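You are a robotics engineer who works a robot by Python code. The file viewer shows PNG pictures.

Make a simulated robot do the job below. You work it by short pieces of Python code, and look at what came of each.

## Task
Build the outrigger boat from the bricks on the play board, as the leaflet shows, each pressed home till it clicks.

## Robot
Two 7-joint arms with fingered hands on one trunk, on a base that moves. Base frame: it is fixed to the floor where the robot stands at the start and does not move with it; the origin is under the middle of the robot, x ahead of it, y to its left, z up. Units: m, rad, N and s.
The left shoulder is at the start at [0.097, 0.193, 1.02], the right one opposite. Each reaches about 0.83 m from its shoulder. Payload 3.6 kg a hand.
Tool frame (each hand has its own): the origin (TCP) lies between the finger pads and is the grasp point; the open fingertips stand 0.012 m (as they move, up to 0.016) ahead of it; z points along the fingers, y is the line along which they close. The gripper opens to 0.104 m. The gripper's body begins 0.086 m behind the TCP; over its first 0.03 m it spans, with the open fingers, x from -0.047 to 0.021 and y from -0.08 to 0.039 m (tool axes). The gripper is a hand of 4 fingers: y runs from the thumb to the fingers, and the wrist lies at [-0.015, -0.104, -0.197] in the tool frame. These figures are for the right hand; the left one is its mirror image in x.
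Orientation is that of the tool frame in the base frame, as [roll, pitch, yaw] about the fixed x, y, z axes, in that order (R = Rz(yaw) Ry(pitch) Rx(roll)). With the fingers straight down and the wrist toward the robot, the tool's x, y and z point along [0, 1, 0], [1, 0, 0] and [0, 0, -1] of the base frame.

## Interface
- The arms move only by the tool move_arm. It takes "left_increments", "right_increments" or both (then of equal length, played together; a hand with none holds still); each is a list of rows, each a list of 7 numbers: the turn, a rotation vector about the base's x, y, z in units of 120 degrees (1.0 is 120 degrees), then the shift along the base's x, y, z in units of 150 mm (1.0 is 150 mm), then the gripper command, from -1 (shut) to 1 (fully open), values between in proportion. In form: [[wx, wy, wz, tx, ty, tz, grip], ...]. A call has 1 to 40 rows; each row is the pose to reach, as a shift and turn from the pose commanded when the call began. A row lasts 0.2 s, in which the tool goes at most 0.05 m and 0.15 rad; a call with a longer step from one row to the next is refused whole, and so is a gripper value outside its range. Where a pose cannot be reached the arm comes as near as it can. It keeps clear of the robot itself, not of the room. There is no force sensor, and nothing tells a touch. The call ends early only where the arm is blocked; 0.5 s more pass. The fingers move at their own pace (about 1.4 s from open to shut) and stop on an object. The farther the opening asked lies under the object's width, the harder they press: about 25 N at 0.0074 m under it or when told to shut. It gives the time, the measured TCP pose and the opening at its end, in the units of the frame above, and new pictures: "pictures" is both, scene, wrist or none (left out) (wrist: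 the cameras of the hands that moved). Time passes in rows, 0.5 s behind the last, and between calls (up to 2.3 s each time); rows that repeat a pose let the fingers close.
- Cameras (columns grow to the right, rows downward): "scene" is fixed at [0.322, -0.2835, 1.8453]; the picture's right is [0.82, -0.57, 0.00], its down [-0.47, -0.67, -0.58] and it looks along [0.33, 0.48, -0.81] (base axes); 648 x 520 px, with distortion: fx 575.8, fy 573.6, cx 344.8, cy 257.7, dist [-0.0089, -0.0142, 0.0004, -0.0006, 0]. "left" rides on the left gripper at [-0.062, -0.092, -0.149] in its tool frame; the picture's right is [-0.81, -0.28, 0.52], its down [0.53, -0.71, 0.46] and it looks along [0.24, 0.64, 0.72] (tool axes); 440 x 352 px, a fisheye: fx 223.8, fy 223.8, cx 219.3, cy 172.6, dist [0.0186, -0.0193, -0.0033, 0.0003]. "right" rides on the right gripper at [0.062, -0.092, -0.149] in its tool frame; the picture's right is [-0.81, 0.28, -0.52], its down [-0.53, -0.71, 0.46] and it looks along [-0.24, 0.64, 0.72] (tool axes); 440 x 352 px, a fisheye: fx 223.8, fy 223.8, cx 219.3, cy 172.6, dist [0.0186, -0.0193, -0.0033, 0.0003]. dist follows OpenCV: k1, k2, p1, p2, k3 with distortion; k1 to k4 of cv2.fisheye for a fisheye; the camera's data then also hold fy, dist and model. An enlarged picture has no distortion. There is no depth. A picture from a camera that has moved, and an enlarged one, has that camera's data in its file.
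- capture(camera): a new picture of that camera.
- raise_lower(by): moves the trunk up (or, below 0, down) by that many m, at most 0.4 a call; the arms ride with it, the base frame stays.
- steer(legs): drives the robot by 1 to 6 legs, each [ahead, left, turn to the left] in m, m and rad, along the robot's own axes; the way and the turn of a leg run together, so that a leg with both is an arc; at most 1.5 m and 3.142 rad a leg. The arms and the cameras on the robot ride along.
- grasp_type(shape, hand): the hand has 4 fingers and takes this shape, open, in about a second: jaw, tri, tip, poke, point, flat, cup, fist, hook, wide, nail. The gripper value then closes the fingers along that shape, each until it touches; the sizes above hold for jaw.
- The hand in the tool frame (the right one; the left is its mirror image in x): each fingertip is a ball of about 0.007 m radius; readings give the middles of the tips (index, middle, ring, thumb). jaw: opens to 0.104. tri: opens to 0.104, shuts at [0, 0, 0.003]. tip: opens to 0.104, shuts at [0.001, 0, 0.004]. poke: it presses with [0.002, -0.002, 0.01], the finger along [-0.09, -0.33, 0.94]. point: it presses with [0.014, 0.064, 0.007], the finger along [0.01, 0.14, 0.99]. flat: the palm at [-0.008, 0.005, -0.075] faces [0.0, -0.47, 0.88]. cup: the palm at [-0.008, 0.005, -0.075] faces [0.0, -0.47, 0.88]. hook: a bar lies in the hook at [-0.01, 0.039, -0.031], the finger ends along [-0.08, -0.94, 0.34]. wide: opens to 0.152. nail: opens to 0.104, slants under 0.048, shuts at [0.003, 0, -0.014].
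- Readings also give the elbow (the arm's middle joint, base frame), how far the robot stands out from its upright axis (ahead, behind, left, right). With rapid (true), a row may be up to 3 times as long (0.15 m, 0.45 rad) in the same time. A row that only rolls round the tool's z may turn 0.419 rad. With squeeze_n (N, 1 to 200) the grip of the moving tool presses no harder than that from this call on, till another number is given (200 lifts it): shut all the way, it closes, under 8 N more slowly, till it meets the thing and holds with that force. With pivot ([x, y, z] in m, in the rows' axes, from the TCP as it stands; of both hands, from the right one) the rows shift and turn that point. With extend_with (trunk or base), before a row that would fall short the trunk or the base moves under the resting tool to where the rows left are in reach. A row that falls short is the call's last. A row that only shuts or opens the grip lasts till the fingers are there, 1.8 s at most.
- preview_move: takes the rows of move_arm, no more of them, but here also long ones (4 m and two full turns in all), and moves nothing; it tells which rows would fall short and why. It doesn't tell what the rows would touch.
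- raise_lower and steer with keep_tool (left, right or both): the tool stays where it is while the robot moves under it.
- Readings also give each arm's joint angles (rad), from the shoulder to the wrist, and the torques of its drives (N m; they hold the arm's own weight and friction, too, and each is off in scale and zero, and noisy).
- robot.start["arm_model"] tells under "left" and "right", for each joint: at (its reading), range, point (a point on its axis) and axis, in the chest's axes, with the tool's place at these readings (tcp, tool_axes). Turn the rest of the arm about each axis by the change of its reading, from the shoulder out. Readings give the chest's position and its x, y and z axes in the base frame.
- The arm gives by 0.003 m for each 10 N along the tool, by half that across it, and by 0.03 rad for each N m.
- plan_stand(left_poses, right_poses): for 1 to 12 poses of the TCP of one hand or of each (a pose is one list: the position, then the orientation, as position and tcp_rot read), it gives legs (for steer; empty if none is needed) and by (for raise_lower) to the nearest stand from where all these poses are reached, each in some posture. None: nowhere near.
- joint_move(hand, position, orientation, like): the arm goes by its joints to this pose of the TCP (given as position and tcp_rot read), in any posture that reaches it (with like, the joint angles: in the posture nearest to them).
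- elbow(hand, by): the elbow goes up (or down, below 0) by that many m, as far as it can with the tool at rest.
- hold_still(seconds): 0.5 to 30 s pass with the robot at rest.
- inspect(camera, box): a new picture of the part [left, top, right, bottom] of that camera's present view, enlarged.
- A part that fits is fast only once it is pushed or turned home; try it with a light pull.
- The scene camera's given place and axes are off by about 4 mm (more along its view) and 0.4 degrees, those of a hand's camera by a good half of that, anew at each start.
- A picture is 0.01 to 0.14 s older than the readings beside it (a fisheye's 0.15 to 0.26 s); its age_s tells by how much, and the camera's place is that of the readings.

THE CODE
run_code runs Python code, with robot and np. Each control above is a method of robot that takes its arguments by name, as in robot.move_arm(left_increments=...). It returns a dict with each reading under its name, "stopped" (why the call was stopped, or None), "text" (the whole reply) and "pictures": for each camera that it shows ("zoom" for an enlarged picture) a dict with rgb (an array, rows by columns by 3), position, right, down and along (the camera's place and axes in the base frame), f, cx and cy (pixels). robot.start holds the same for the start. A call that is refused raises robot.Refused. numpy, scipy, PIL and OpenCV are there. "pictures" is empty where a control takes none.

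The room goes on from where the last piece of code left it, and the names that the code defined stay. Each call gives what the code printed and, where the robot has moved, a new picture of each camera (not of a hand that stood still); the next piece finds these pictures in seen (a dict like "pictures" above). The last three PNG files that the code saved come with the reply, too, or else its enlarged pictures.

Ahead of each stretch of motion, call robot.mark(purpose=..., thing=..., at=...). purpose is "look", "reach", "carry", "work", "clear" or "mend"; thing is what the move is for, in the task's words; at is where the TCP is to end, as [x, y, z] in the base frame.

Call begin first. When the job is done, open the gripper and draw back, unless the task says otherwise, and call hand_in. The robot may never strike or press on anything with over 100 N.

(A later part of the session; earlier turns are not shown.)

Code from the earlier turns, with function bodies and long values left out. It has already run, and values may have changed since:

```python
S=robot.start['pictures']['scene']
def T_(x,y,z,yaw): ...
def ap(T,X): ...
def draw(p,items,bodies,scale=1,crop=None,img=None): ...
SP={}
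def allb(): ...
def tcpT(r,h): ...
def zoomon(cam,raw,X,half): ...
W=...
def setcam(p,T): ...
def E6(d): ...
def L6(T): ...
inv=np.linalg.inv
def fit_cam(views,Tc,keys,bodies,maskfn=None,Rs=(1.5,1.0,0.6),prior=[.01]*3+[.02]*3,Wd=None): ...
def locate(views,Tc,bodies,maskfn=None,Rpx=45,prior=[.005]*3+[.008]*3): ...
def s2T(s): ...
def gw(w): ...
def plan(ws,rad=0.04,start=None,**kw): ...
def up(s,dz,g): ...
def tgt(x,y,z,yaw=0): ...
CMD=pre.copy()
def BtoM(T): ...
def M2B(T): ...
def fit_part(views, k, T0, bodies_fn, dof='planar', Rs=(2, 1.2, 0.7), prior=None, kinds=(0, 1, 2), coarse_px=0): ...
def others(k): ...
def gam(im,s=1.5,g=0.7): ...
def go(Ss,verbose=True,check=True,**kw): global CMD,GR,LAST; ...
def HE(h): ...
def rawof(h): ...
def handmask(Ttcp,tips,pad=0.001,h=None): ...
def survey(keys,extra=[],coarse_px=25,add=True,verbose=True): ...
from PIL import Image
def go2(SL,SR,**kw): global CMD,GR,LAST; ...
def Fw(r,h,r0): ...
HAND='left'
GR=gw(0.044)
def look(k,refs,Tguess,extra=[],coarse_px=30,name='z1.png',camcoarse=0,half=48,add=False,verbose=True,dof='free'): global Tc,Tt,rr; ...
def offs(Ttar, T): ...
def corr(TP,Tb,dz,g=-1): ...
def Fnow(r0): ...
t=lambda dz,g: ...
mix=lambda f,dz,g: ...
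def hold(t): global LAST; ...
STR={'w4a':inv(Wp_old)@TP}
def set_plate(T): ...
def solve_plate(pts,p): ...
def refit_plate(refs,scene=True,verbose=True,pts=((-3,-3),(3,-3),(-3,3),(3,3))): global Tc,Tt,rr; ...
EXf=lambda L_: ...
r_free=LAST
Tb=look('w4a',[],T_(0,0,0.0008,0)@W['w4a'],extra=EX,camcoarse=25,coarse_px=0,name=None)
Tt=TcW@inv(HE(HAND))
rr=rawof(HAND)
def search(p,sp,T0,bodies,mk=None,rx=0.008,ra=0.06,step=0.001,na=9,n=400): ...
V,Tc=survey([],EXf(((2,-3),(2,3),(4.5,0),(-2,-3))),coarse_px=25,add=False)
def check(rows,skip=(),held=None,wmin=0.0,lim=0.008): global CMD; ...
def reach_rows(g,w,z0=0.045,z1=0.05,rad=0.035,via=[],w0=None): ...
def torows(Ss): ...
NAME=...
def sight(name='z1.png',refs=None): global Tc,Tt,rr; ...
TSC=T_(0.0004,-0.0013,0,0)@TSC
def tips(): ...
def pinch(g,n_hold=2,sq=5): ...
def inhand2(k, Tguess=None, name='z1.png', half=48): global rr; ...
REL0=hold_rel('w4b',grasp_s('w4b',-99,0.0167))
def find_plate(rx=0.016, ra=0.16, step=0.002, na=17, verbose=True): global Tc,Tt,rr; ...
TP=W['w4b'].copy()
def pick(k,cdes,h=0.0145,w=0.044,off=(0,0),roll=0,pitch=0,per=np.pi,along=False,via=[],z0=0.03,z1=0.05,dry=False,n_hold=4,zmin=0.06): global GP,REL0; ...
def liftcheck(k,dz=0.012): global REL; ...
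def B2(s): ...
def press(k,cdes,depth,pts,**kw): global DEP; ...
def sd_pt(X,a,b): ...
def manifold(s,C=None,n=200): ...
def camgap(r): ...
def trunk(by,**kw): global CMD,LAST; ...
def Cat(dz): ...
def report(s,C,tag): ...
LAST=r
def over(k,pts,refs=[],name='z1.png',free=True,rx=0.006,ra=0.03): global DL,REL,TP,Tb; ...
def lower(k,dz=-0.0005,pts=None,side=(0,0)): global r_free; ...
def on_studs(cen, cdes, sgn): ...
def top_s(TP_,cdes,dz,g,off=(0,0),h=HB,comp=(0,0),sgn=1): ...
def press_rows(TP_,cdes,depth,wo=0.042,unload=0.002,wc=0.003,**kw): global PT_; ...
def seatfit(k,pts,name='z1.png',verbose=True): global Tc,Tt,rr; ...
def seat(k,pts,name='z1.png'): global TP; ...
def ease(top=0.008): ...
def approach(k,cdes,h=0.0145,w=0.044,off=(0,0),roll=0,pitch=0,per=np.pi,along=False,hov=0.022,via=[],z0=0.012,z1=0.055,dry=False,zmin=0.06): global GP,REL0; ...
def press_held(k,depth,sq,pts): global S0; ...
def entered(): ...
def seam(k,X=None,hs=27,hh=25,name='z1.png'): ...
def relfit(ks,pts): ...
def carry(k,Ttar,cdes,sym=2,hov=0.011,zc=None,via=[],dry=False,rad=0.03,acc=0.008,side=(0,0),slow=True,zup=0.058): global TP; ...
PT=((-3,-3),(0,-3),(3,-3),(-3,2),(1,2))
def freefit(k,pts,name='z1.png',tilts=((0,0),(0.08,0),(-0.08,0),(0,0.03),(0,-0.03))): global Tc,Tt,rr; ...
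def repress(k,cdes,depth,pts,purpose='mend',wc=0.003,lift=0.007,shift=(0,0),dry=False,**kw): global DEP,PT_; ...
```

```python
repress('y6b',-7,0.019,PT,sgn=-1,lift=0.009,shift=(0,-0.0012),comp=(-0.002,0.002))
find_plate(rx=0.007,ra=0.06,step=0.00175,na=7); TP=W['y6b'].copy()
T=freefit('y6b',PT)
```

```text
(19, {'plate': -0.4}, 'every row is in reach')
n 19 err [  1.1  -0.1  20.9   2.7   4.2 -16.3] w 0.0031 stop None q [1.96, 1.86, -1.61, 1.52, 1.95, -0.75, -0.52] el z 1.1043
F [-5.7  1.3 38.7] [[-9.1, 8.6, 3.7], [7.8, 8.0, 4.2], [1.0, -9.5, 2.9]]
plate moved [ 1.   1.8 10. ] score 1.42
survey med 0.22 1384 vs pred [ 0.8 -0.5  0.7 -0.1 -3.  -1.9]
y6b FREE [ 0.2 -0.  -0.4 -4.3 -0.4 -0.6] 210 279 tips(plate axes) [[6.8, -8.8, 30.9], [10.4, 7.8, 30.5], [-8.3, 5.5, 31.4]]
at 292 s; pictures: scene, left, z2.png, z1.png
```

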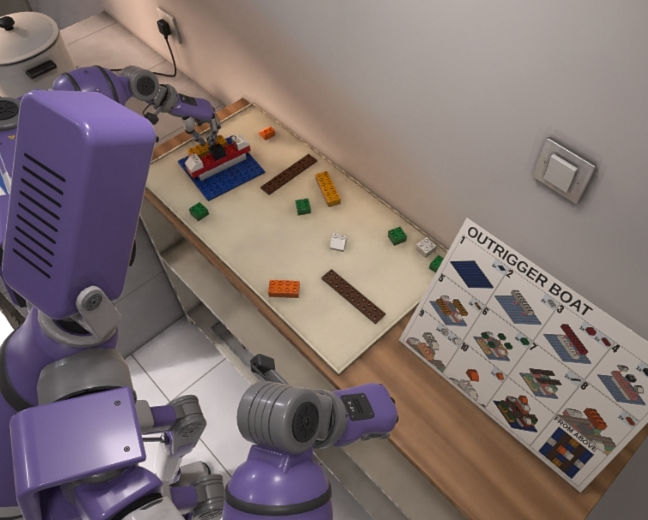

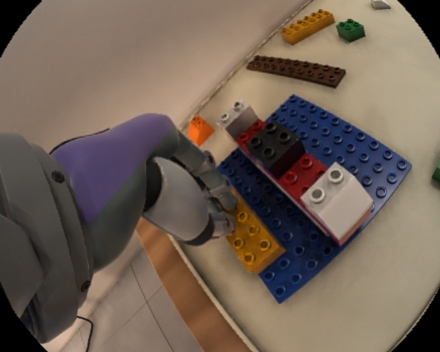

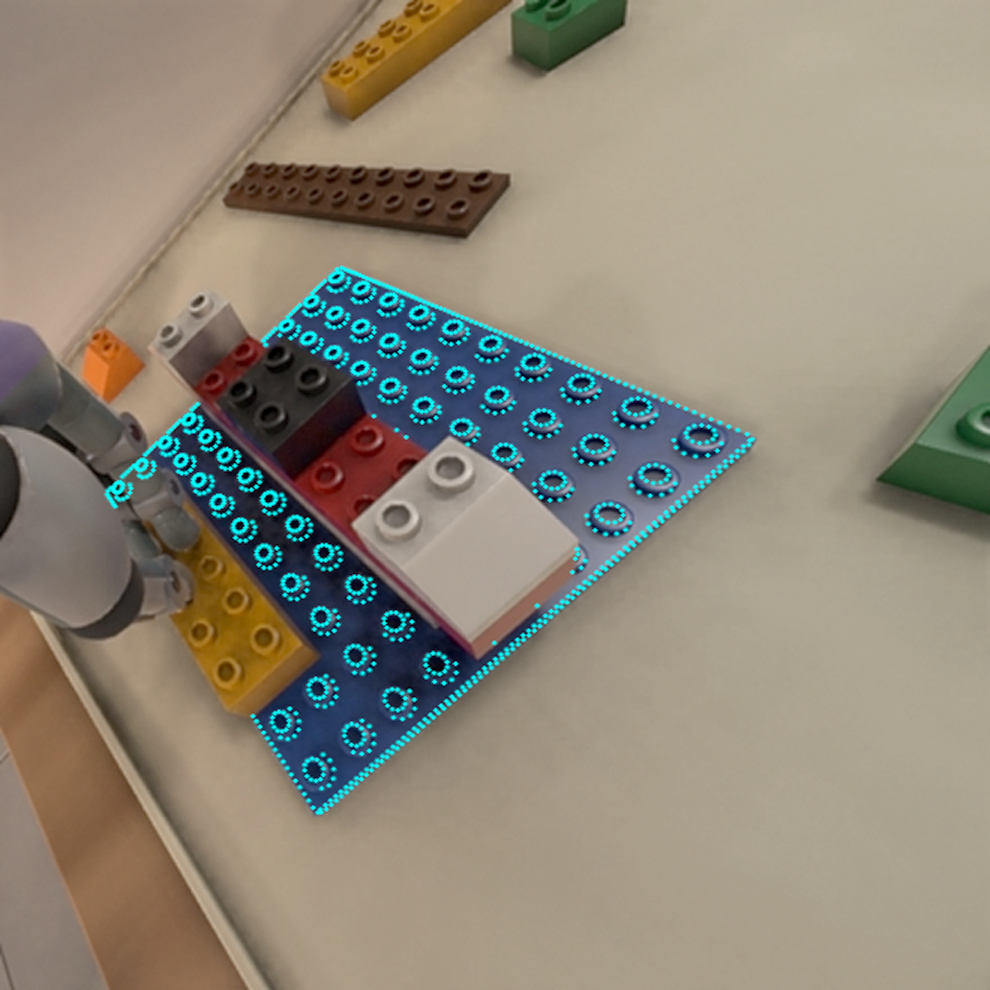

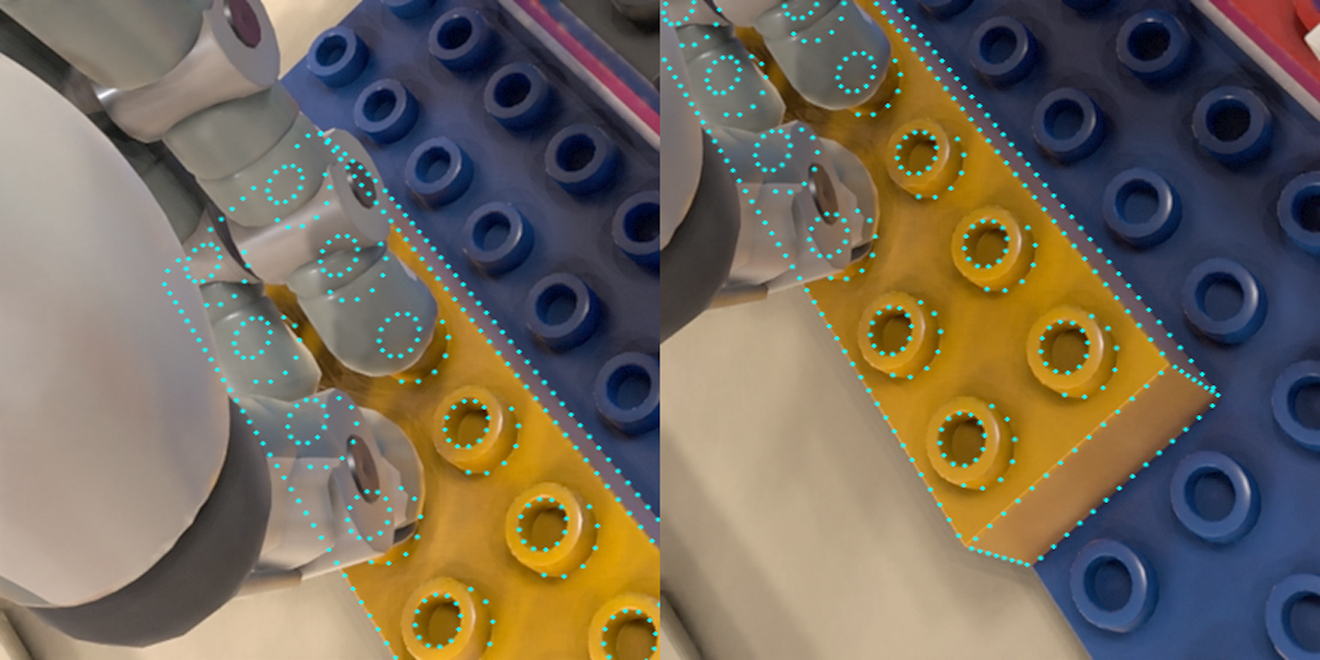

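```python
ease(); T=freefit('y6b',PT,tilts=((0,0),(0.08,0),(-0.08,0)))
approach('y6a',67,h=0.0165,w=0.104,along=True,zmin=0.115,z1=0.07,dry=True);
```

```text
n 7 err [ 0.4 -0.5  0.9 -1.3  3.2 -0.3] w 0.0028 stop None q [2.01, 1.86, -1.61, 1.54, 1.9, -0.81, -0.48] el z 1.1031
[[-7.6, 7.3, 3.9], [7.8, 8.0, 4.2], [0.0, -9.2, 3.5]]
plate moved [-1.  0.  0.] score 1.42
plate [[0.7442 0.6108]] -7.5
survey med 0.24 1429 vs pred [ 0.7  1.   1.1  1.5 -1.9 -2.4]
y6b FREE [ 0.4 -0.  -0.6 -5.5 -1.9 -1.3] 213 296 tips(plate axes) [[5.7, -9.0, 37.7], [10.2, 5.7, 37.4], [-8.4, 2.5, 38.1]]
c 67 21 {'y6a': 2.2} every row is in reach
at 293 s; pictures: scene, left, z2.png, z1.png
```

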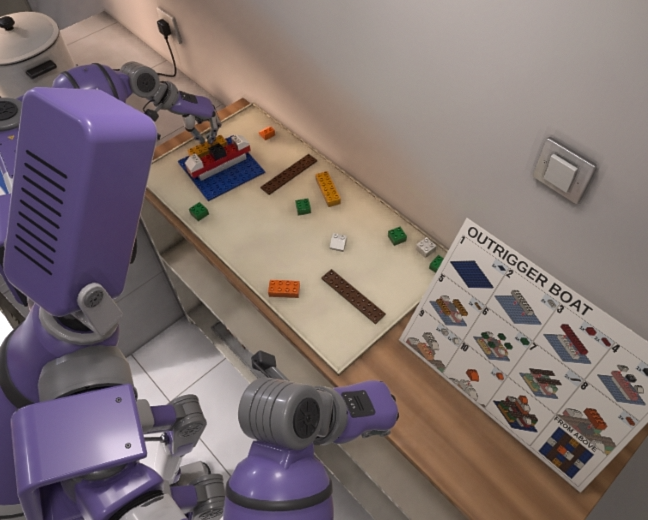

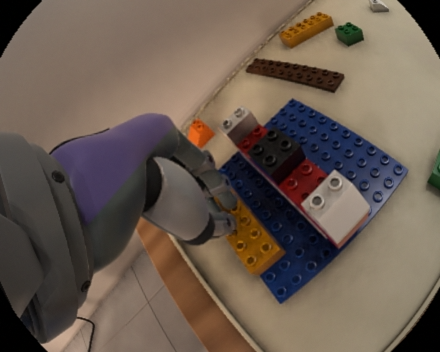

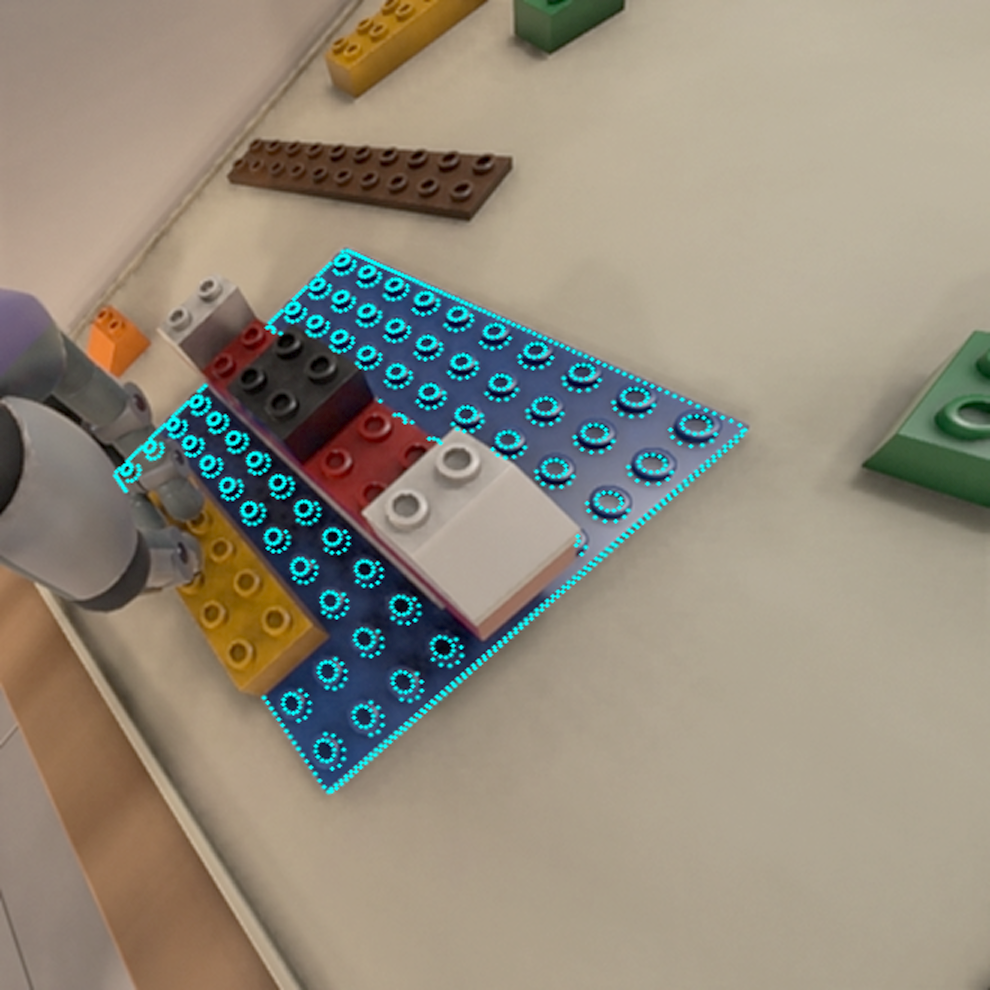

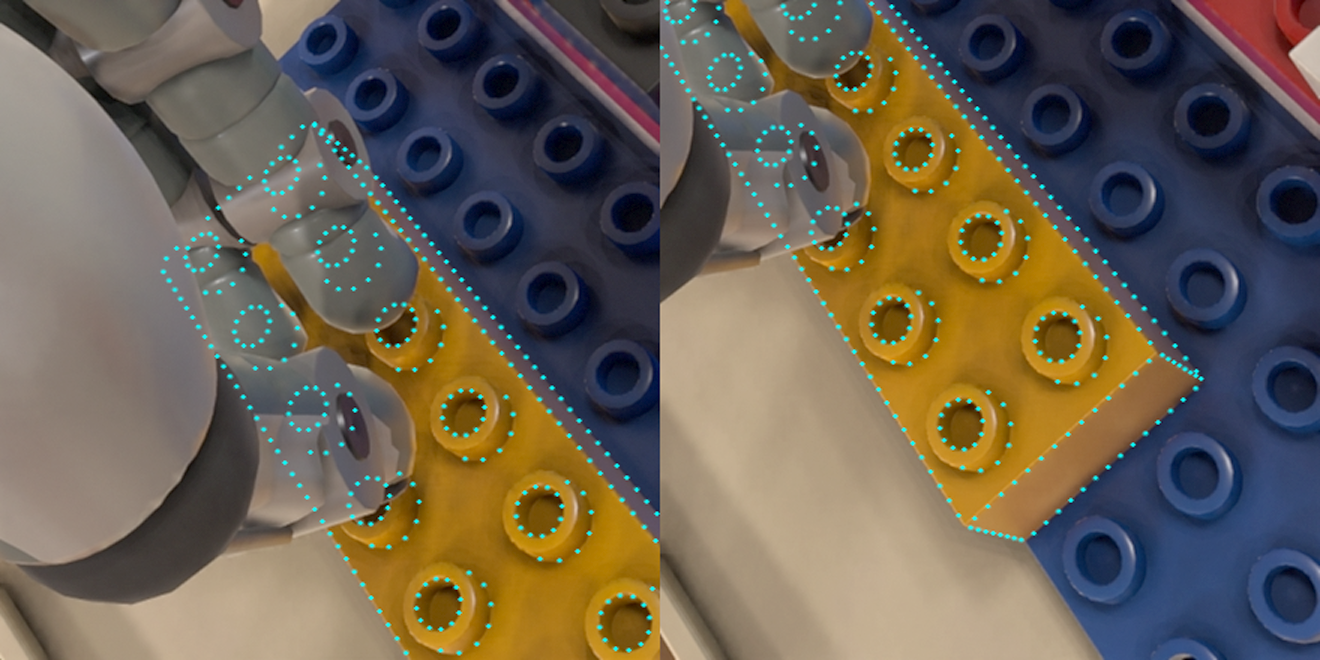

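```python
approach('y6a',67,h=0.0165,w=0.104,along=True,zmin=0.115,z1=0.07)
g=sight(); print(tips())
```

```text
c 67 21 {'y6a': 2.2} every row is in reach
n 20 err [ 0.4  0.6  0.9  3.  -3.9 -3.5] w 0.0979 stop None q [1.91, 0.72, -1.33, 1.26, 0.78, -1.87, 1.95] el z 1.0409
y6a seen vs model [ 1.2 -0.7  0.3 -1.  -4.5 -0.2] med 0.27 430
grasp vs plan [ 1.   1.   0.3 -0.2  0.  -0. ]
[[-7.7, 57.9, 3.4], [7.6, 59.7, 3.5], [0.3, -59.4, 1.8]]
at 298 s; pictures: scene, left, z1.png
```

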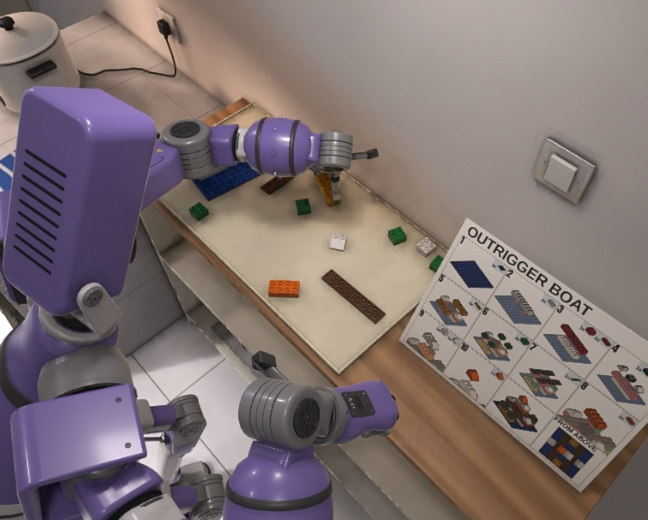

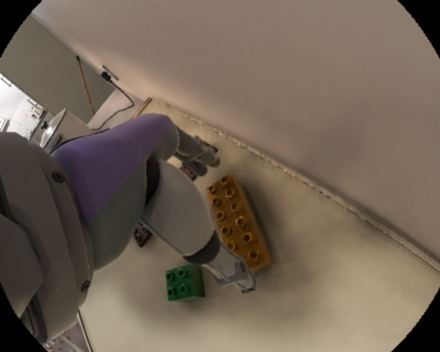

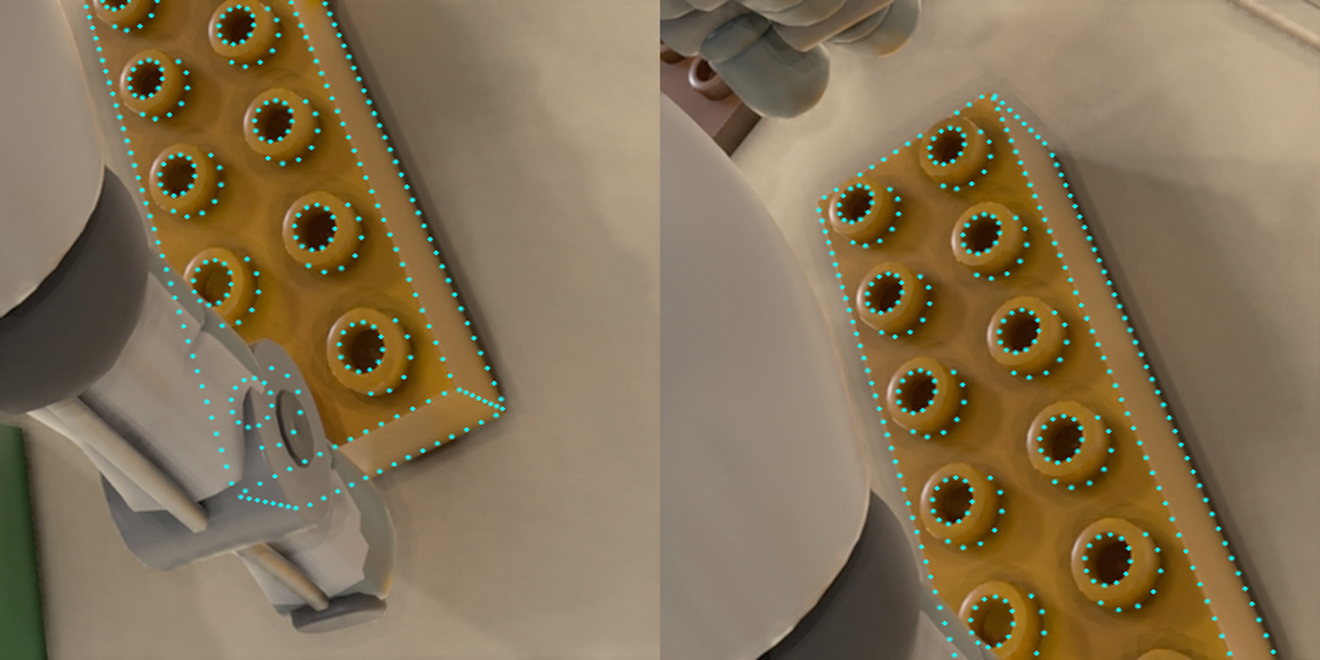

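```python
pinch(g,n_hold=3)
REL=inhand2('y6a',REL0)
d=L6(inv(REL0)@REL)
if np.abs(d[:3]).max()<0.004 and np.abs(d[3:]).max()<0.08 and LAST['left_width']>0.08:
    carry('y6a',tgt(0,-4,0),-7,sym=2,zup=0.055,zc=0.06)
    PT=((-3,-2),(1,-2),(-4,-4),(3,2),(-3,2))
    over('y6a',PT)
```

```text
n 8 err [ 1.  -0.6 -0.   3.2 -1.9 -3.5] w 0.0893 stop None q [1.87, 0.71, -1.34, 1.24, 0.76, -1.83, 1.96] el z 1.0334
took 2.5 tips [[-8.1, 54.2, 4.3], [9.0, 54.8, 4.1], [-0.1, -52.3, 3.0]]
y6a in hand vs guess [  1.8   0.3   1.6 -28.6   2.2  -5.7] med 0.25 244 312 tips [[52.4, -8.5, 12.5], [52.9, 8.6, 13.1], [-54.1, -1.2, 13.7]] z 1.6
c -7 tilt [29. -2.] 21 {'plate': 7.5} every row is in reach
n 21 err [-0.3  0.9 -0.   1.7  0.4 -5.1] w 0.0923 stop None q [1.75, 1.85, -1.44, 2.09, 1.08, -0.77, 0.72] el z 1.1177
plate moved [ 2.   1.5 -5. ] score 1.40
y6a in hand vs guess [-0.3  0.2 -0.7 29.2  2.7  3.1] med 0.18 273 324 tips [[55.1, -9.0, 13.7], [53.1, 8.6, 14.2], [-53.9, -0.7, 14.4]] z 18.1
survey med 0.48 598 vs pred [ -1.3  -1.7   3.5 -15.8   9.1   4.3]
y6a vs guess [ 1.3  1.6 -1.  -1.6 17.9  0.2] sd [0.06 0.03 0.09 0.82 1.23 0.45] med 0.19 321 tips [[55.2, -9.0, 13.6], [53.1, 8.6, 14.0], [-53.9, -0.7, 14.3]]
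rel change [-0.  -0.   0.1  0.5 -0.8  0.3] OFF [-0.9  1.2  9.3 28.  15.5 10.1]
at 304 s; pictures: scene, left, z2.png, z1.png
```

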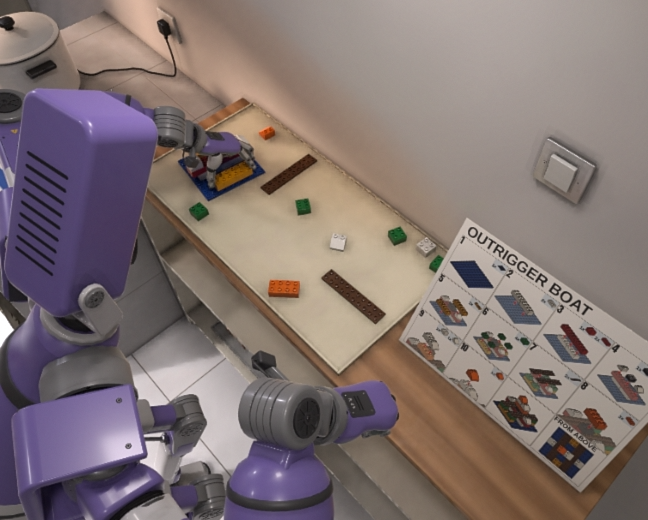

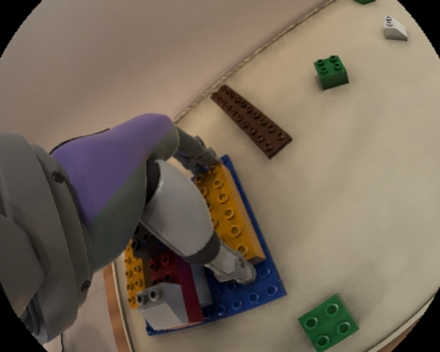

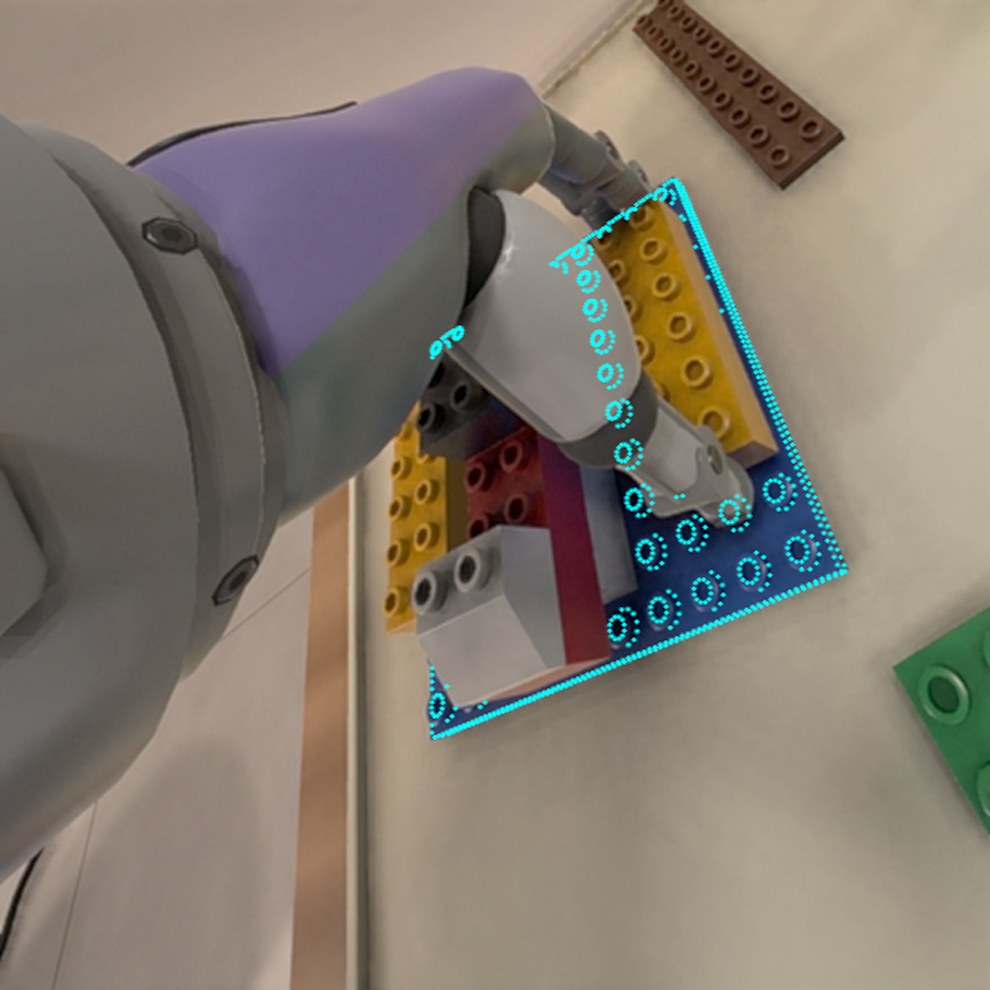

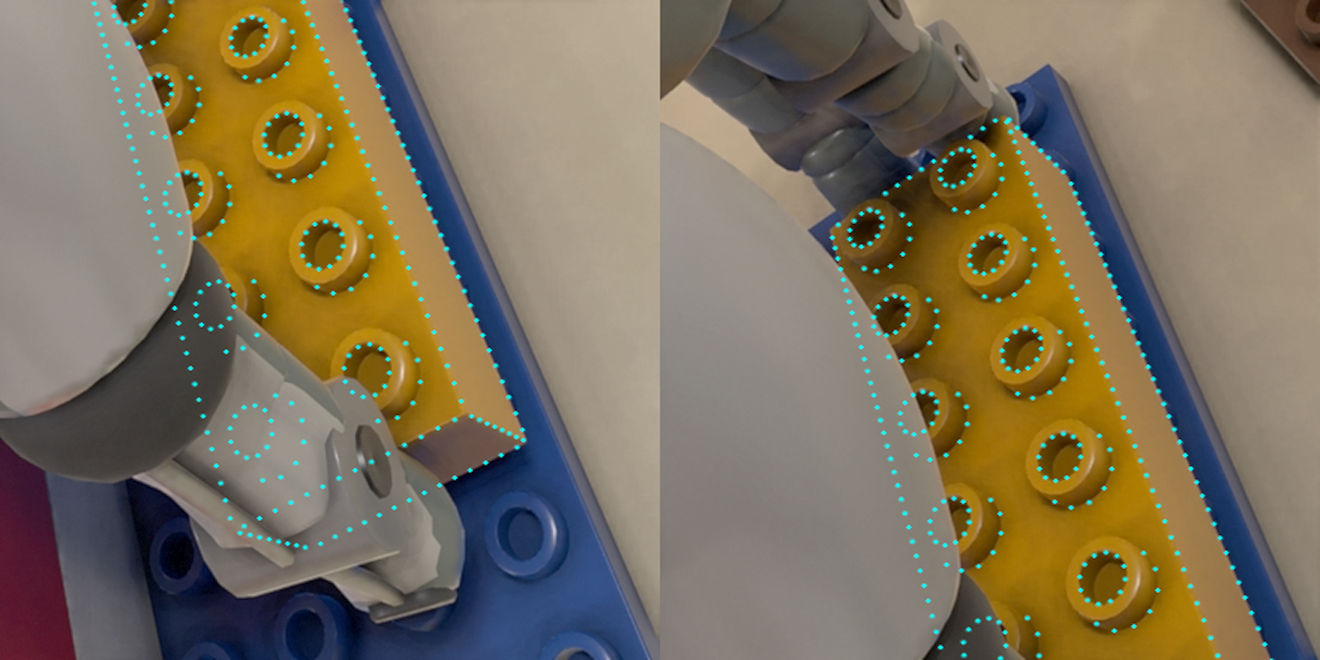

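```python
PT=((-4,-4),(-4,-2),(0,-5),(4,-5),(-5,4))
over('y6a',PT,refs=['sC','y6b','r4a'])
def sceneoff(k,Tguess,refs,pts,half=40,name='z3.png'):
    # the same offset measured by the fixed camera against the nearby studs
    Wk=W[k].copy(); W[k]=Tguess
    try:
        Th=BtoM(tcpT(LAST,HAND)); mk=handmask(Th,LAST[HAND+'_fingertips'],0.003); bodies=allb()
        V=[(zoomon('scene',S,X,half),[j]) for j,X in EXf(pts)]+[(zoomon('scene',S,W[j][:3,3]+[0,0,.01],half),[j]) for j in refs]
        Ts,_=locate(V,TSC,bodies,mk,20,prior=[.002]*3+[.002]*3); Ts,Cv,rr_=fit_cam(V,Ts,None,bodies,mk,prior=[.003]*3+[.002]*3)
        vs=[(setcam(zoomon('scene',S,ap(Tguess,[0,0,.01]),half),Ts),mk)]
    finally: W[k]=Wk
    T,sd,r_=fit_part(vs,k,Tguess,others(k),dof='free',Rs=(2.5,1.8,1.2,.7),prior=[.003,.003,.0007,.01,.01,.03])
    print('scene: cam med %.2f'%np.median(abs(rr_)),len(rr_),'part med %.2f'%np.median(abs(r_)),len(r_),'OFF',offs(TP,T).round(1),(sd*1e3).round(2))
    if name: Image.fromarray(gam(draw(vs[0][0],[(SP[k],T),(SP['plate'],W['plate'])],others(k)(T),2))).save(name)
    return T
Ts_=sceneoff('y6a',Tb,[],((-3,-4),(3,-4)))
```

```text
plate moved [-0.5  0.   0. ] score 1.31
y6a in hand vs guess [ 0.1  0.  -0.1 -0.2  0.1 -0.3] med 0.19 275 324 tips [[55.1, -9.1, 13.7], [53.0, 8.5, 14.2], [-54.0, -0.8, 14.5]] z 18.1
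survey med 0.28 1144 vs pred [ 0.3  1.2  1.7 -1.1  0.   3.3]
y6a vs guess [ 0.5  1.4 -0.1  0.   1.6 -2.5] sd [0.07 0.03 0.09 0.81 1.23 0.45] med 0.21 321 tips [[55.2, -9.0, 13.6], [53.1, 8.6, 14.0], [-53.9, -0.7, 14.3]]
rel change [-0.1 -0.1  0.1  0.2 -0.1  0.3] OFF [-1.1  1.  10.1 29.9 -1.4  7.2]
Traceback (most recent call last):
  File "code161", line 9, in sceneoff
    Ts,_=locate(V,TSC,bodies,mk,20,prior=[.002]*3+[.002]*3); Ts,Cv,rr_=fit_cam(V,Ts,None,bodies,mk,prior=[.003]*3+[.002]*3)
         ~~~~~~^^^^^^^^^^^^^^^^^^^^^^^^^^^^^^^^^^^^^^^^^^^^
  File "code18", line 13, in locate
    x,_,r=gn(f,6,3,c=50,prior=prior); x,_,r=gn(f,6,6,c=2,prior=prior,x0=x)
          ~~^^^^^^^^^^^^^^^^^^^^^^^^
  File "code17", line 58, in gn
    r,w=f(x); J=np.array([(f(x+1e-6*e)[0]-r)/1e-6 for e in np.eye(n)]).T
        ~^^^
  File "code18", line 12, in f
    T=Tc@E6(x); r=np.concatenate([proj(setcam(p,T),X)[0]-u for p,X,u in obs]); return r,np.full(len(r),0.4)
                  ~~~~~~~~~~~~~~^^^^^^^^^^^^^^^^^^^^^^^^^^^^^^^^^^^^^^^^^^^^^
ValueError: need at least one array to concatenate
at 304 s; pictures: z2.png, z1.png
```

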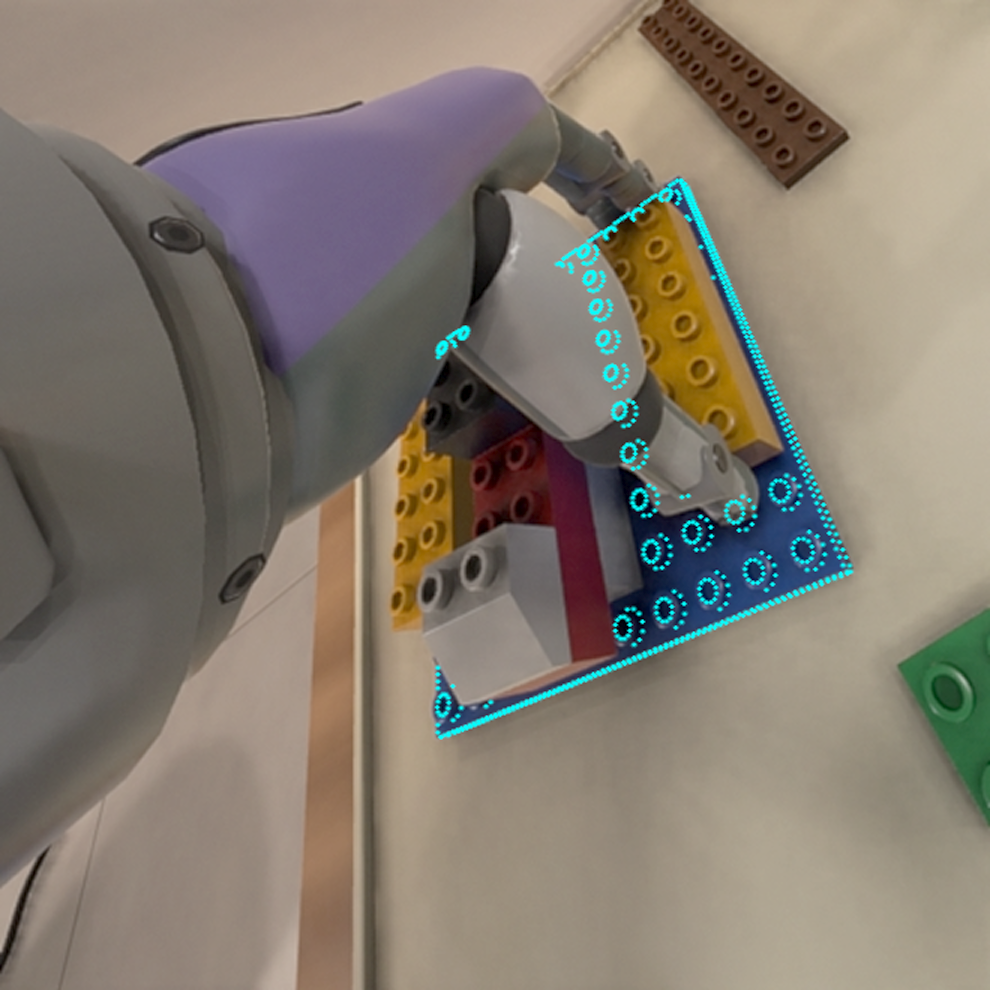

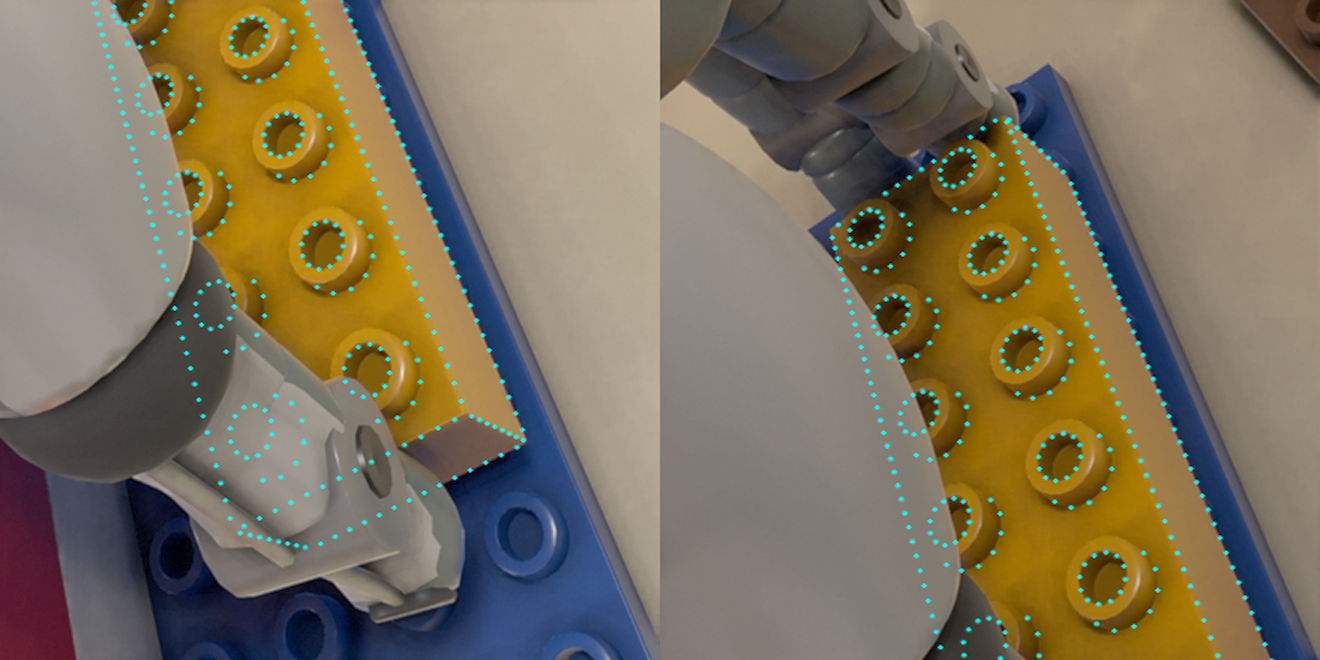

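```python
EXf=lambda L_:[(e,W[e][:3,3]+[0,0,.01]) if isinstance(e,str) else ('plate',tgt(e[0],e[1],0)[:3,3]) for e in L_]
PT=((-4,-4),(-4,-2),(0,-5),(4,-5),(-5,4),'sC','y6b','r4a')
lower('y6a',dz=-0.001,pts=PT)
print(entered())
def press_rows2(TP_,cdes,depth,wo=0.042,unload=0.002,wc=0.003,**kw):
    # let go, rise, then turn while the fingers close, and press
    global PT_
    gc=gw(wc); tab={z:top_s(TP_,cdes,z,gc,**kw) for z in(0.02,-0.001,-0.03)}
    def t(dz,g):
        a,b=(0.02,-0.001) if dz>-0.001 else(-0.001,-0.03); o=tab[a]+(tab[b]-tab[a])*(dz-a)/(b-a); o[6]=g; return o
    PT_=t; top=t(0.006,gc); go_=gw(wo)
    c0=up(CMD,unload,-1); c1=up(c0,0,go_); H=top[2]-c1[2]
    rows=[c0,c1,up(c1,H*.3,go_),up(c1,H*.7,go_),up(c1,H,go_)]; s0=up(c1,H,gc)
    n=max(int(np.ceil(abs(top[3]-s0[3])/0.14*1.45)),int(np.ceil(wo/0.104*8))+1)
    for i in range(1,n+1):
        f=i/n; f=f*f*(3-2*f)*0.8+0.2*f; rows.append(s0+(top-s0)*f)
    z=0.001
    while z>-depth+0.002: rows.append(t(z,gc)); z-=0.0055
    return rows+[t(-depth,gc)]*4
def lagged(rows,w0,T=1.6):
    out=[];w=w0
    for i,s in enumerate(rows):
        wt=max((s[6]+1)*.052,w0 if i==0 else 0); w=wt if wt>w else max(wt,w-0.104*0.2/T); o=np.array(s,float); o[6]=gw(w); out.append(o)
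    return out
for c,sg in((83,-1),(-97,1)):
    rows=press_rows2(TP,c,0.02,wo=0.104,unload=0.0025,sgn=sg); L=lagged(rows,0.09)
    print(c,len(rows),check(L[:-8],skip=['y6a','plate'],lim=0.015),check(rows)[2],np.abs(np.diff(np.array(rows)[:,3])).max())
```

```text
n 8 err [ 2.1  0.2  2.3 -1.1  1.3 -6.8] w 0.0914 stop None q [1.74, 1.84, -1.46, 2.06, 1.11, -0.72, 0.7] el z 1.1184
F [-1.9  0.1  7. ] [[-8.7, 56.7, 4.2], [8.9, 54.7, 3.7], [-0.4, -52.9, 3.6]]
survey med 0.3 1049 vs pred [-0.6  1.3  2.1  0.   1.1  2.1]
y6a vs guess [-2.6  0.5  2.7 16.6 12.  36.4] sd [0.08 0.04 0.11 1.55 1.52 0.66] med 1.12 269 tips [[56.1, -9.4, 11.9], [54.7, 8.2, 12.1], [-53.2, 2.7, 10.8]]
rel change [-1.3 -1.5  2.4 16.6 10.  37.2] OFF [-0.8 -1.8  4.3 17.6  8.6 36.5]
along the view [-0.4 -1.5  3.5]
False
83 27 (19, {'k2': 10.4}, 'every row is in reach') every row is in reach 0.13164016890137764
-97 27 (19, {'k2': 14.0}, 'every row is in reach') every row is in reach 0.13383814617579004
at 306 s; pictures: scene, left, z1.png
```

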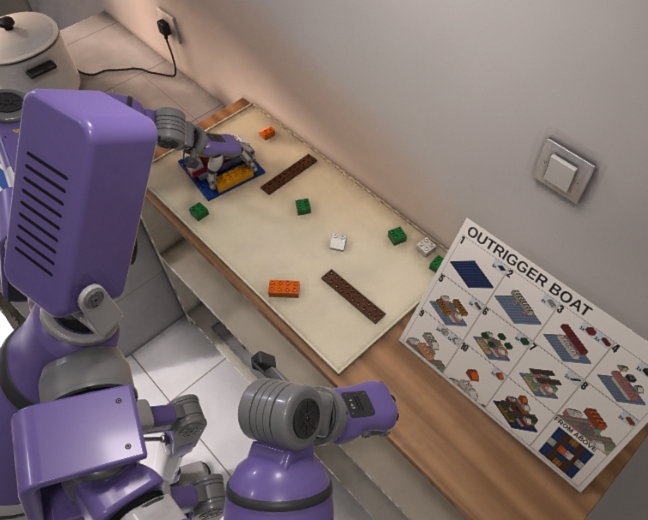

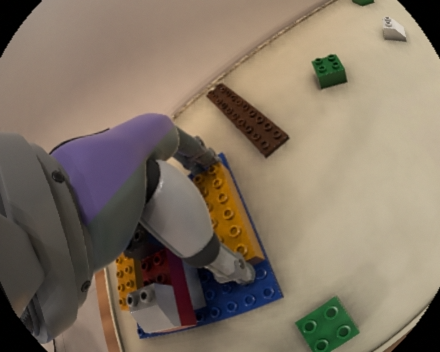

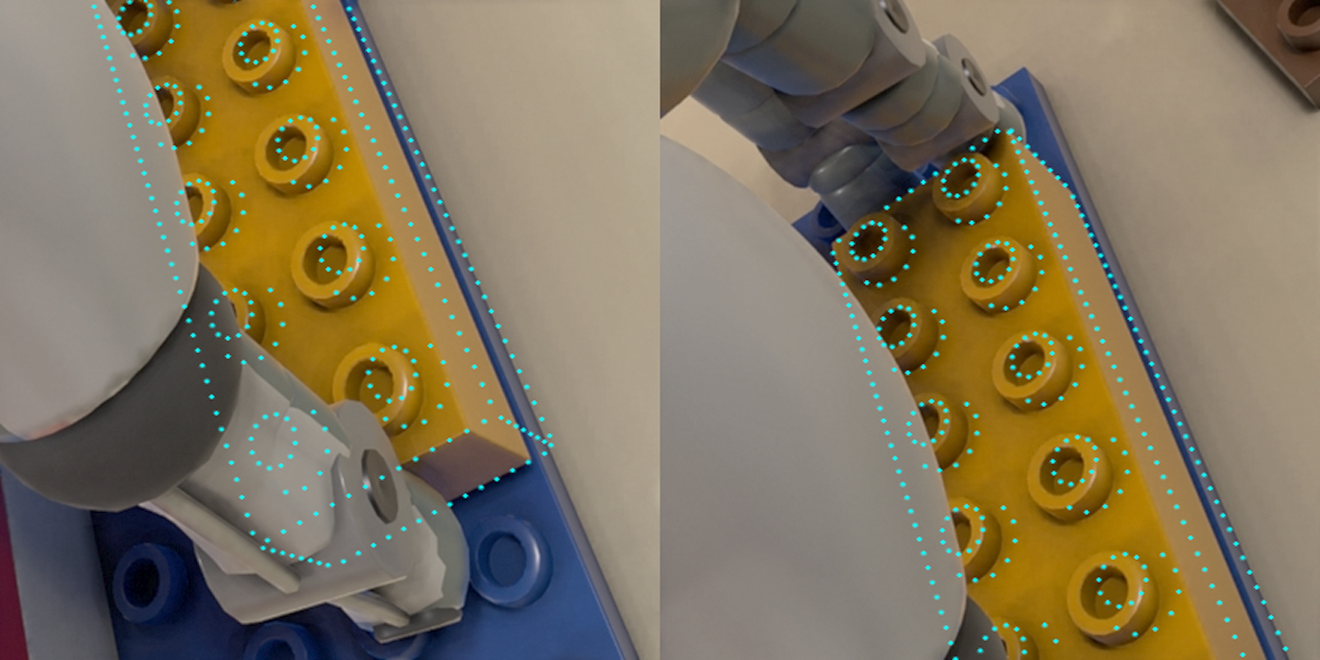

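```python
def over(k,pts,refs=[],name='z1.png',free=True,rx=0.006,ra=0.03):
    global Tb,REL,DL,TP,Tc,Tt
    rel=inv(W['plate'])@TP; Wk=W[k].copy(); R0_=REL.copy()
    REL=inhand2(k,REL,name=name); W[k]=BtoM(tcpT(LAST,'left'))@REL
    try:
        if free: find_plate(rx=rx,ra=ra,step=0.0015,na=2*int(ra/0.015)+1); TP=W['plate']@rel
        V,Tc=survey(refs,EXf(pts),coarse_px=25,add=False)
    finally: W[k]=Wk
    Tt=Tc@inv(HE(HAND)); Tb=Tt@REL; print('OFF',offs(TP,Tb).round(1))
    if free: DL=inv(M2B(Tt))@s2T(CMD)
REL=REL@inv(E6(np.array([-1.3,-1.5,2.4,16.6,10,37.2])*1e-3))
over('y6a',PT,free=False); print(entered())
seam('y6a',X=ap(TP,[0,-0.016,0]),name='z2.png',hs=30,hh=50)
```

```text
y6a in hand vs guess [-0.3  0.4  0.9  4.   3.8  0.2] med 0.17 269 320 tips [[55.4, -9.4, 13.0], [53.4, 8.2, 13.4], [-54.2, -1.4, 12.7]] z 10.8
survey med 0.3 1050 vs pred [-0.6  1.3  2.1  0.1  1.1  2.1]
OFF [ 0.2  0.2  2.8  5.   2.4 -0.5]
along the view [-0.   0.   3.2]
True
at 306 s; pictures: z1.png, z2.png
```

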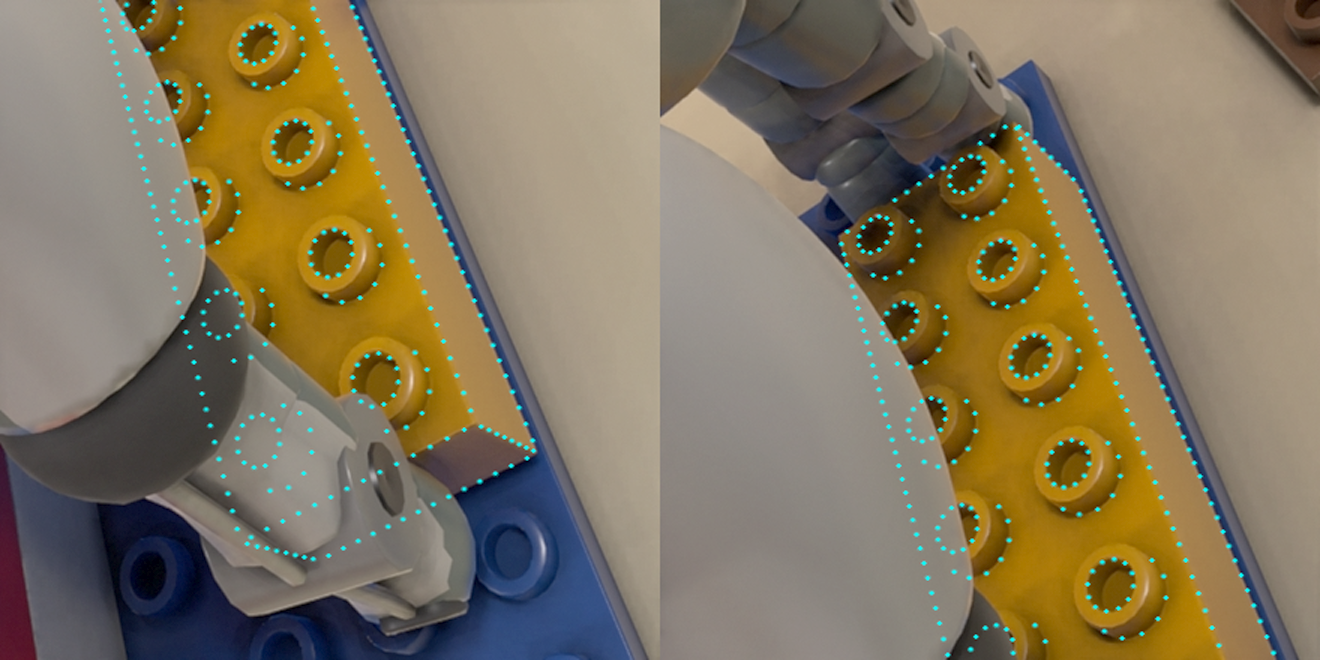

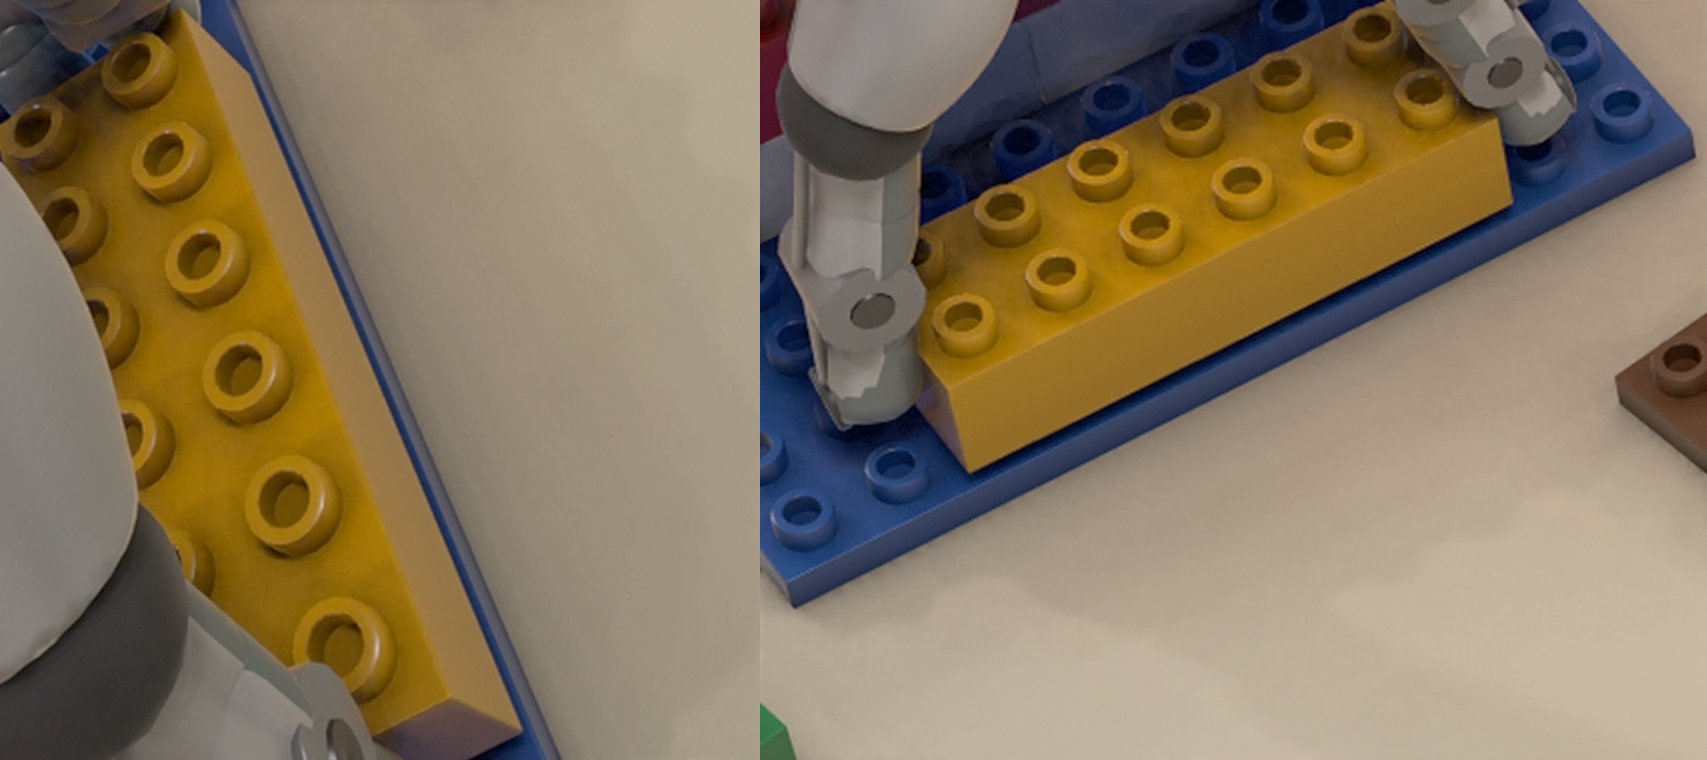

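```python
def press2(k,cdes,depth,pts,**kw):
    global DEP,TP
    rows=press_rows2(TP,cdes,depth,**kw); DEP=depth
    robot.mark(purpose='work',thing=NAME[k],at=[float(v) for v in rows[-1][:3]])
    t0=LAST['clock']; r=go(rows,squeeze_n=200); print('took %.1f'%(r['clock']-t0),'F',Fnow(r_free),tips())
    W[k]=TP.copy(); STR[k]=inv(W['plate'])@TP
    find_plate(rx=0.007,ra=0.06,step=0.00175,na=7); TP=W[k].copy()
    return freefit(k,pts)
PT=((-4,-4),(4,-4),(4,-2),(-3,-2),'sA','r4b')
T=press2('y6a',83,0.02,PT,wo=0.104,unload=0.0025,sgn=-1)
seam('y6a',X=ap(TP,[0,-0.016,0]),name='z2.png',hs=30,hh=50)
```

```text
n 27 err [  2.7  -2.8  16.4  -1.2 -18.7   0.3] w 0.0045 stop None q [1.76, 1.47, -1.34, 2.03, 0.91, -1.77, 2.1] el z 1.0761
took 6.7 F [ 0.4 -8.3 27. ] [[-6.6, 0.7, 2.1], [8.7, 2.4, 2.2], [1.0, -6.4, -0.1]]
plate moved [-5.3  1.3 -5. ] score 1.55
survey med 0.26 852 vs pred [ 0.3 -0.5  1.  -0.3 -0.6 -2.9]
y6a FREE [ 0.1 -0.2  1.3 50.6 -0.9 -0.3] 112 174 tips(plate axes) [[13.7, -6.6, 27.7], [-0.8, -1.4, 27.3], [4.6, -11.8, 29.8]]
at 313 s; pictures: scene, left, z1.png, z2.png
```

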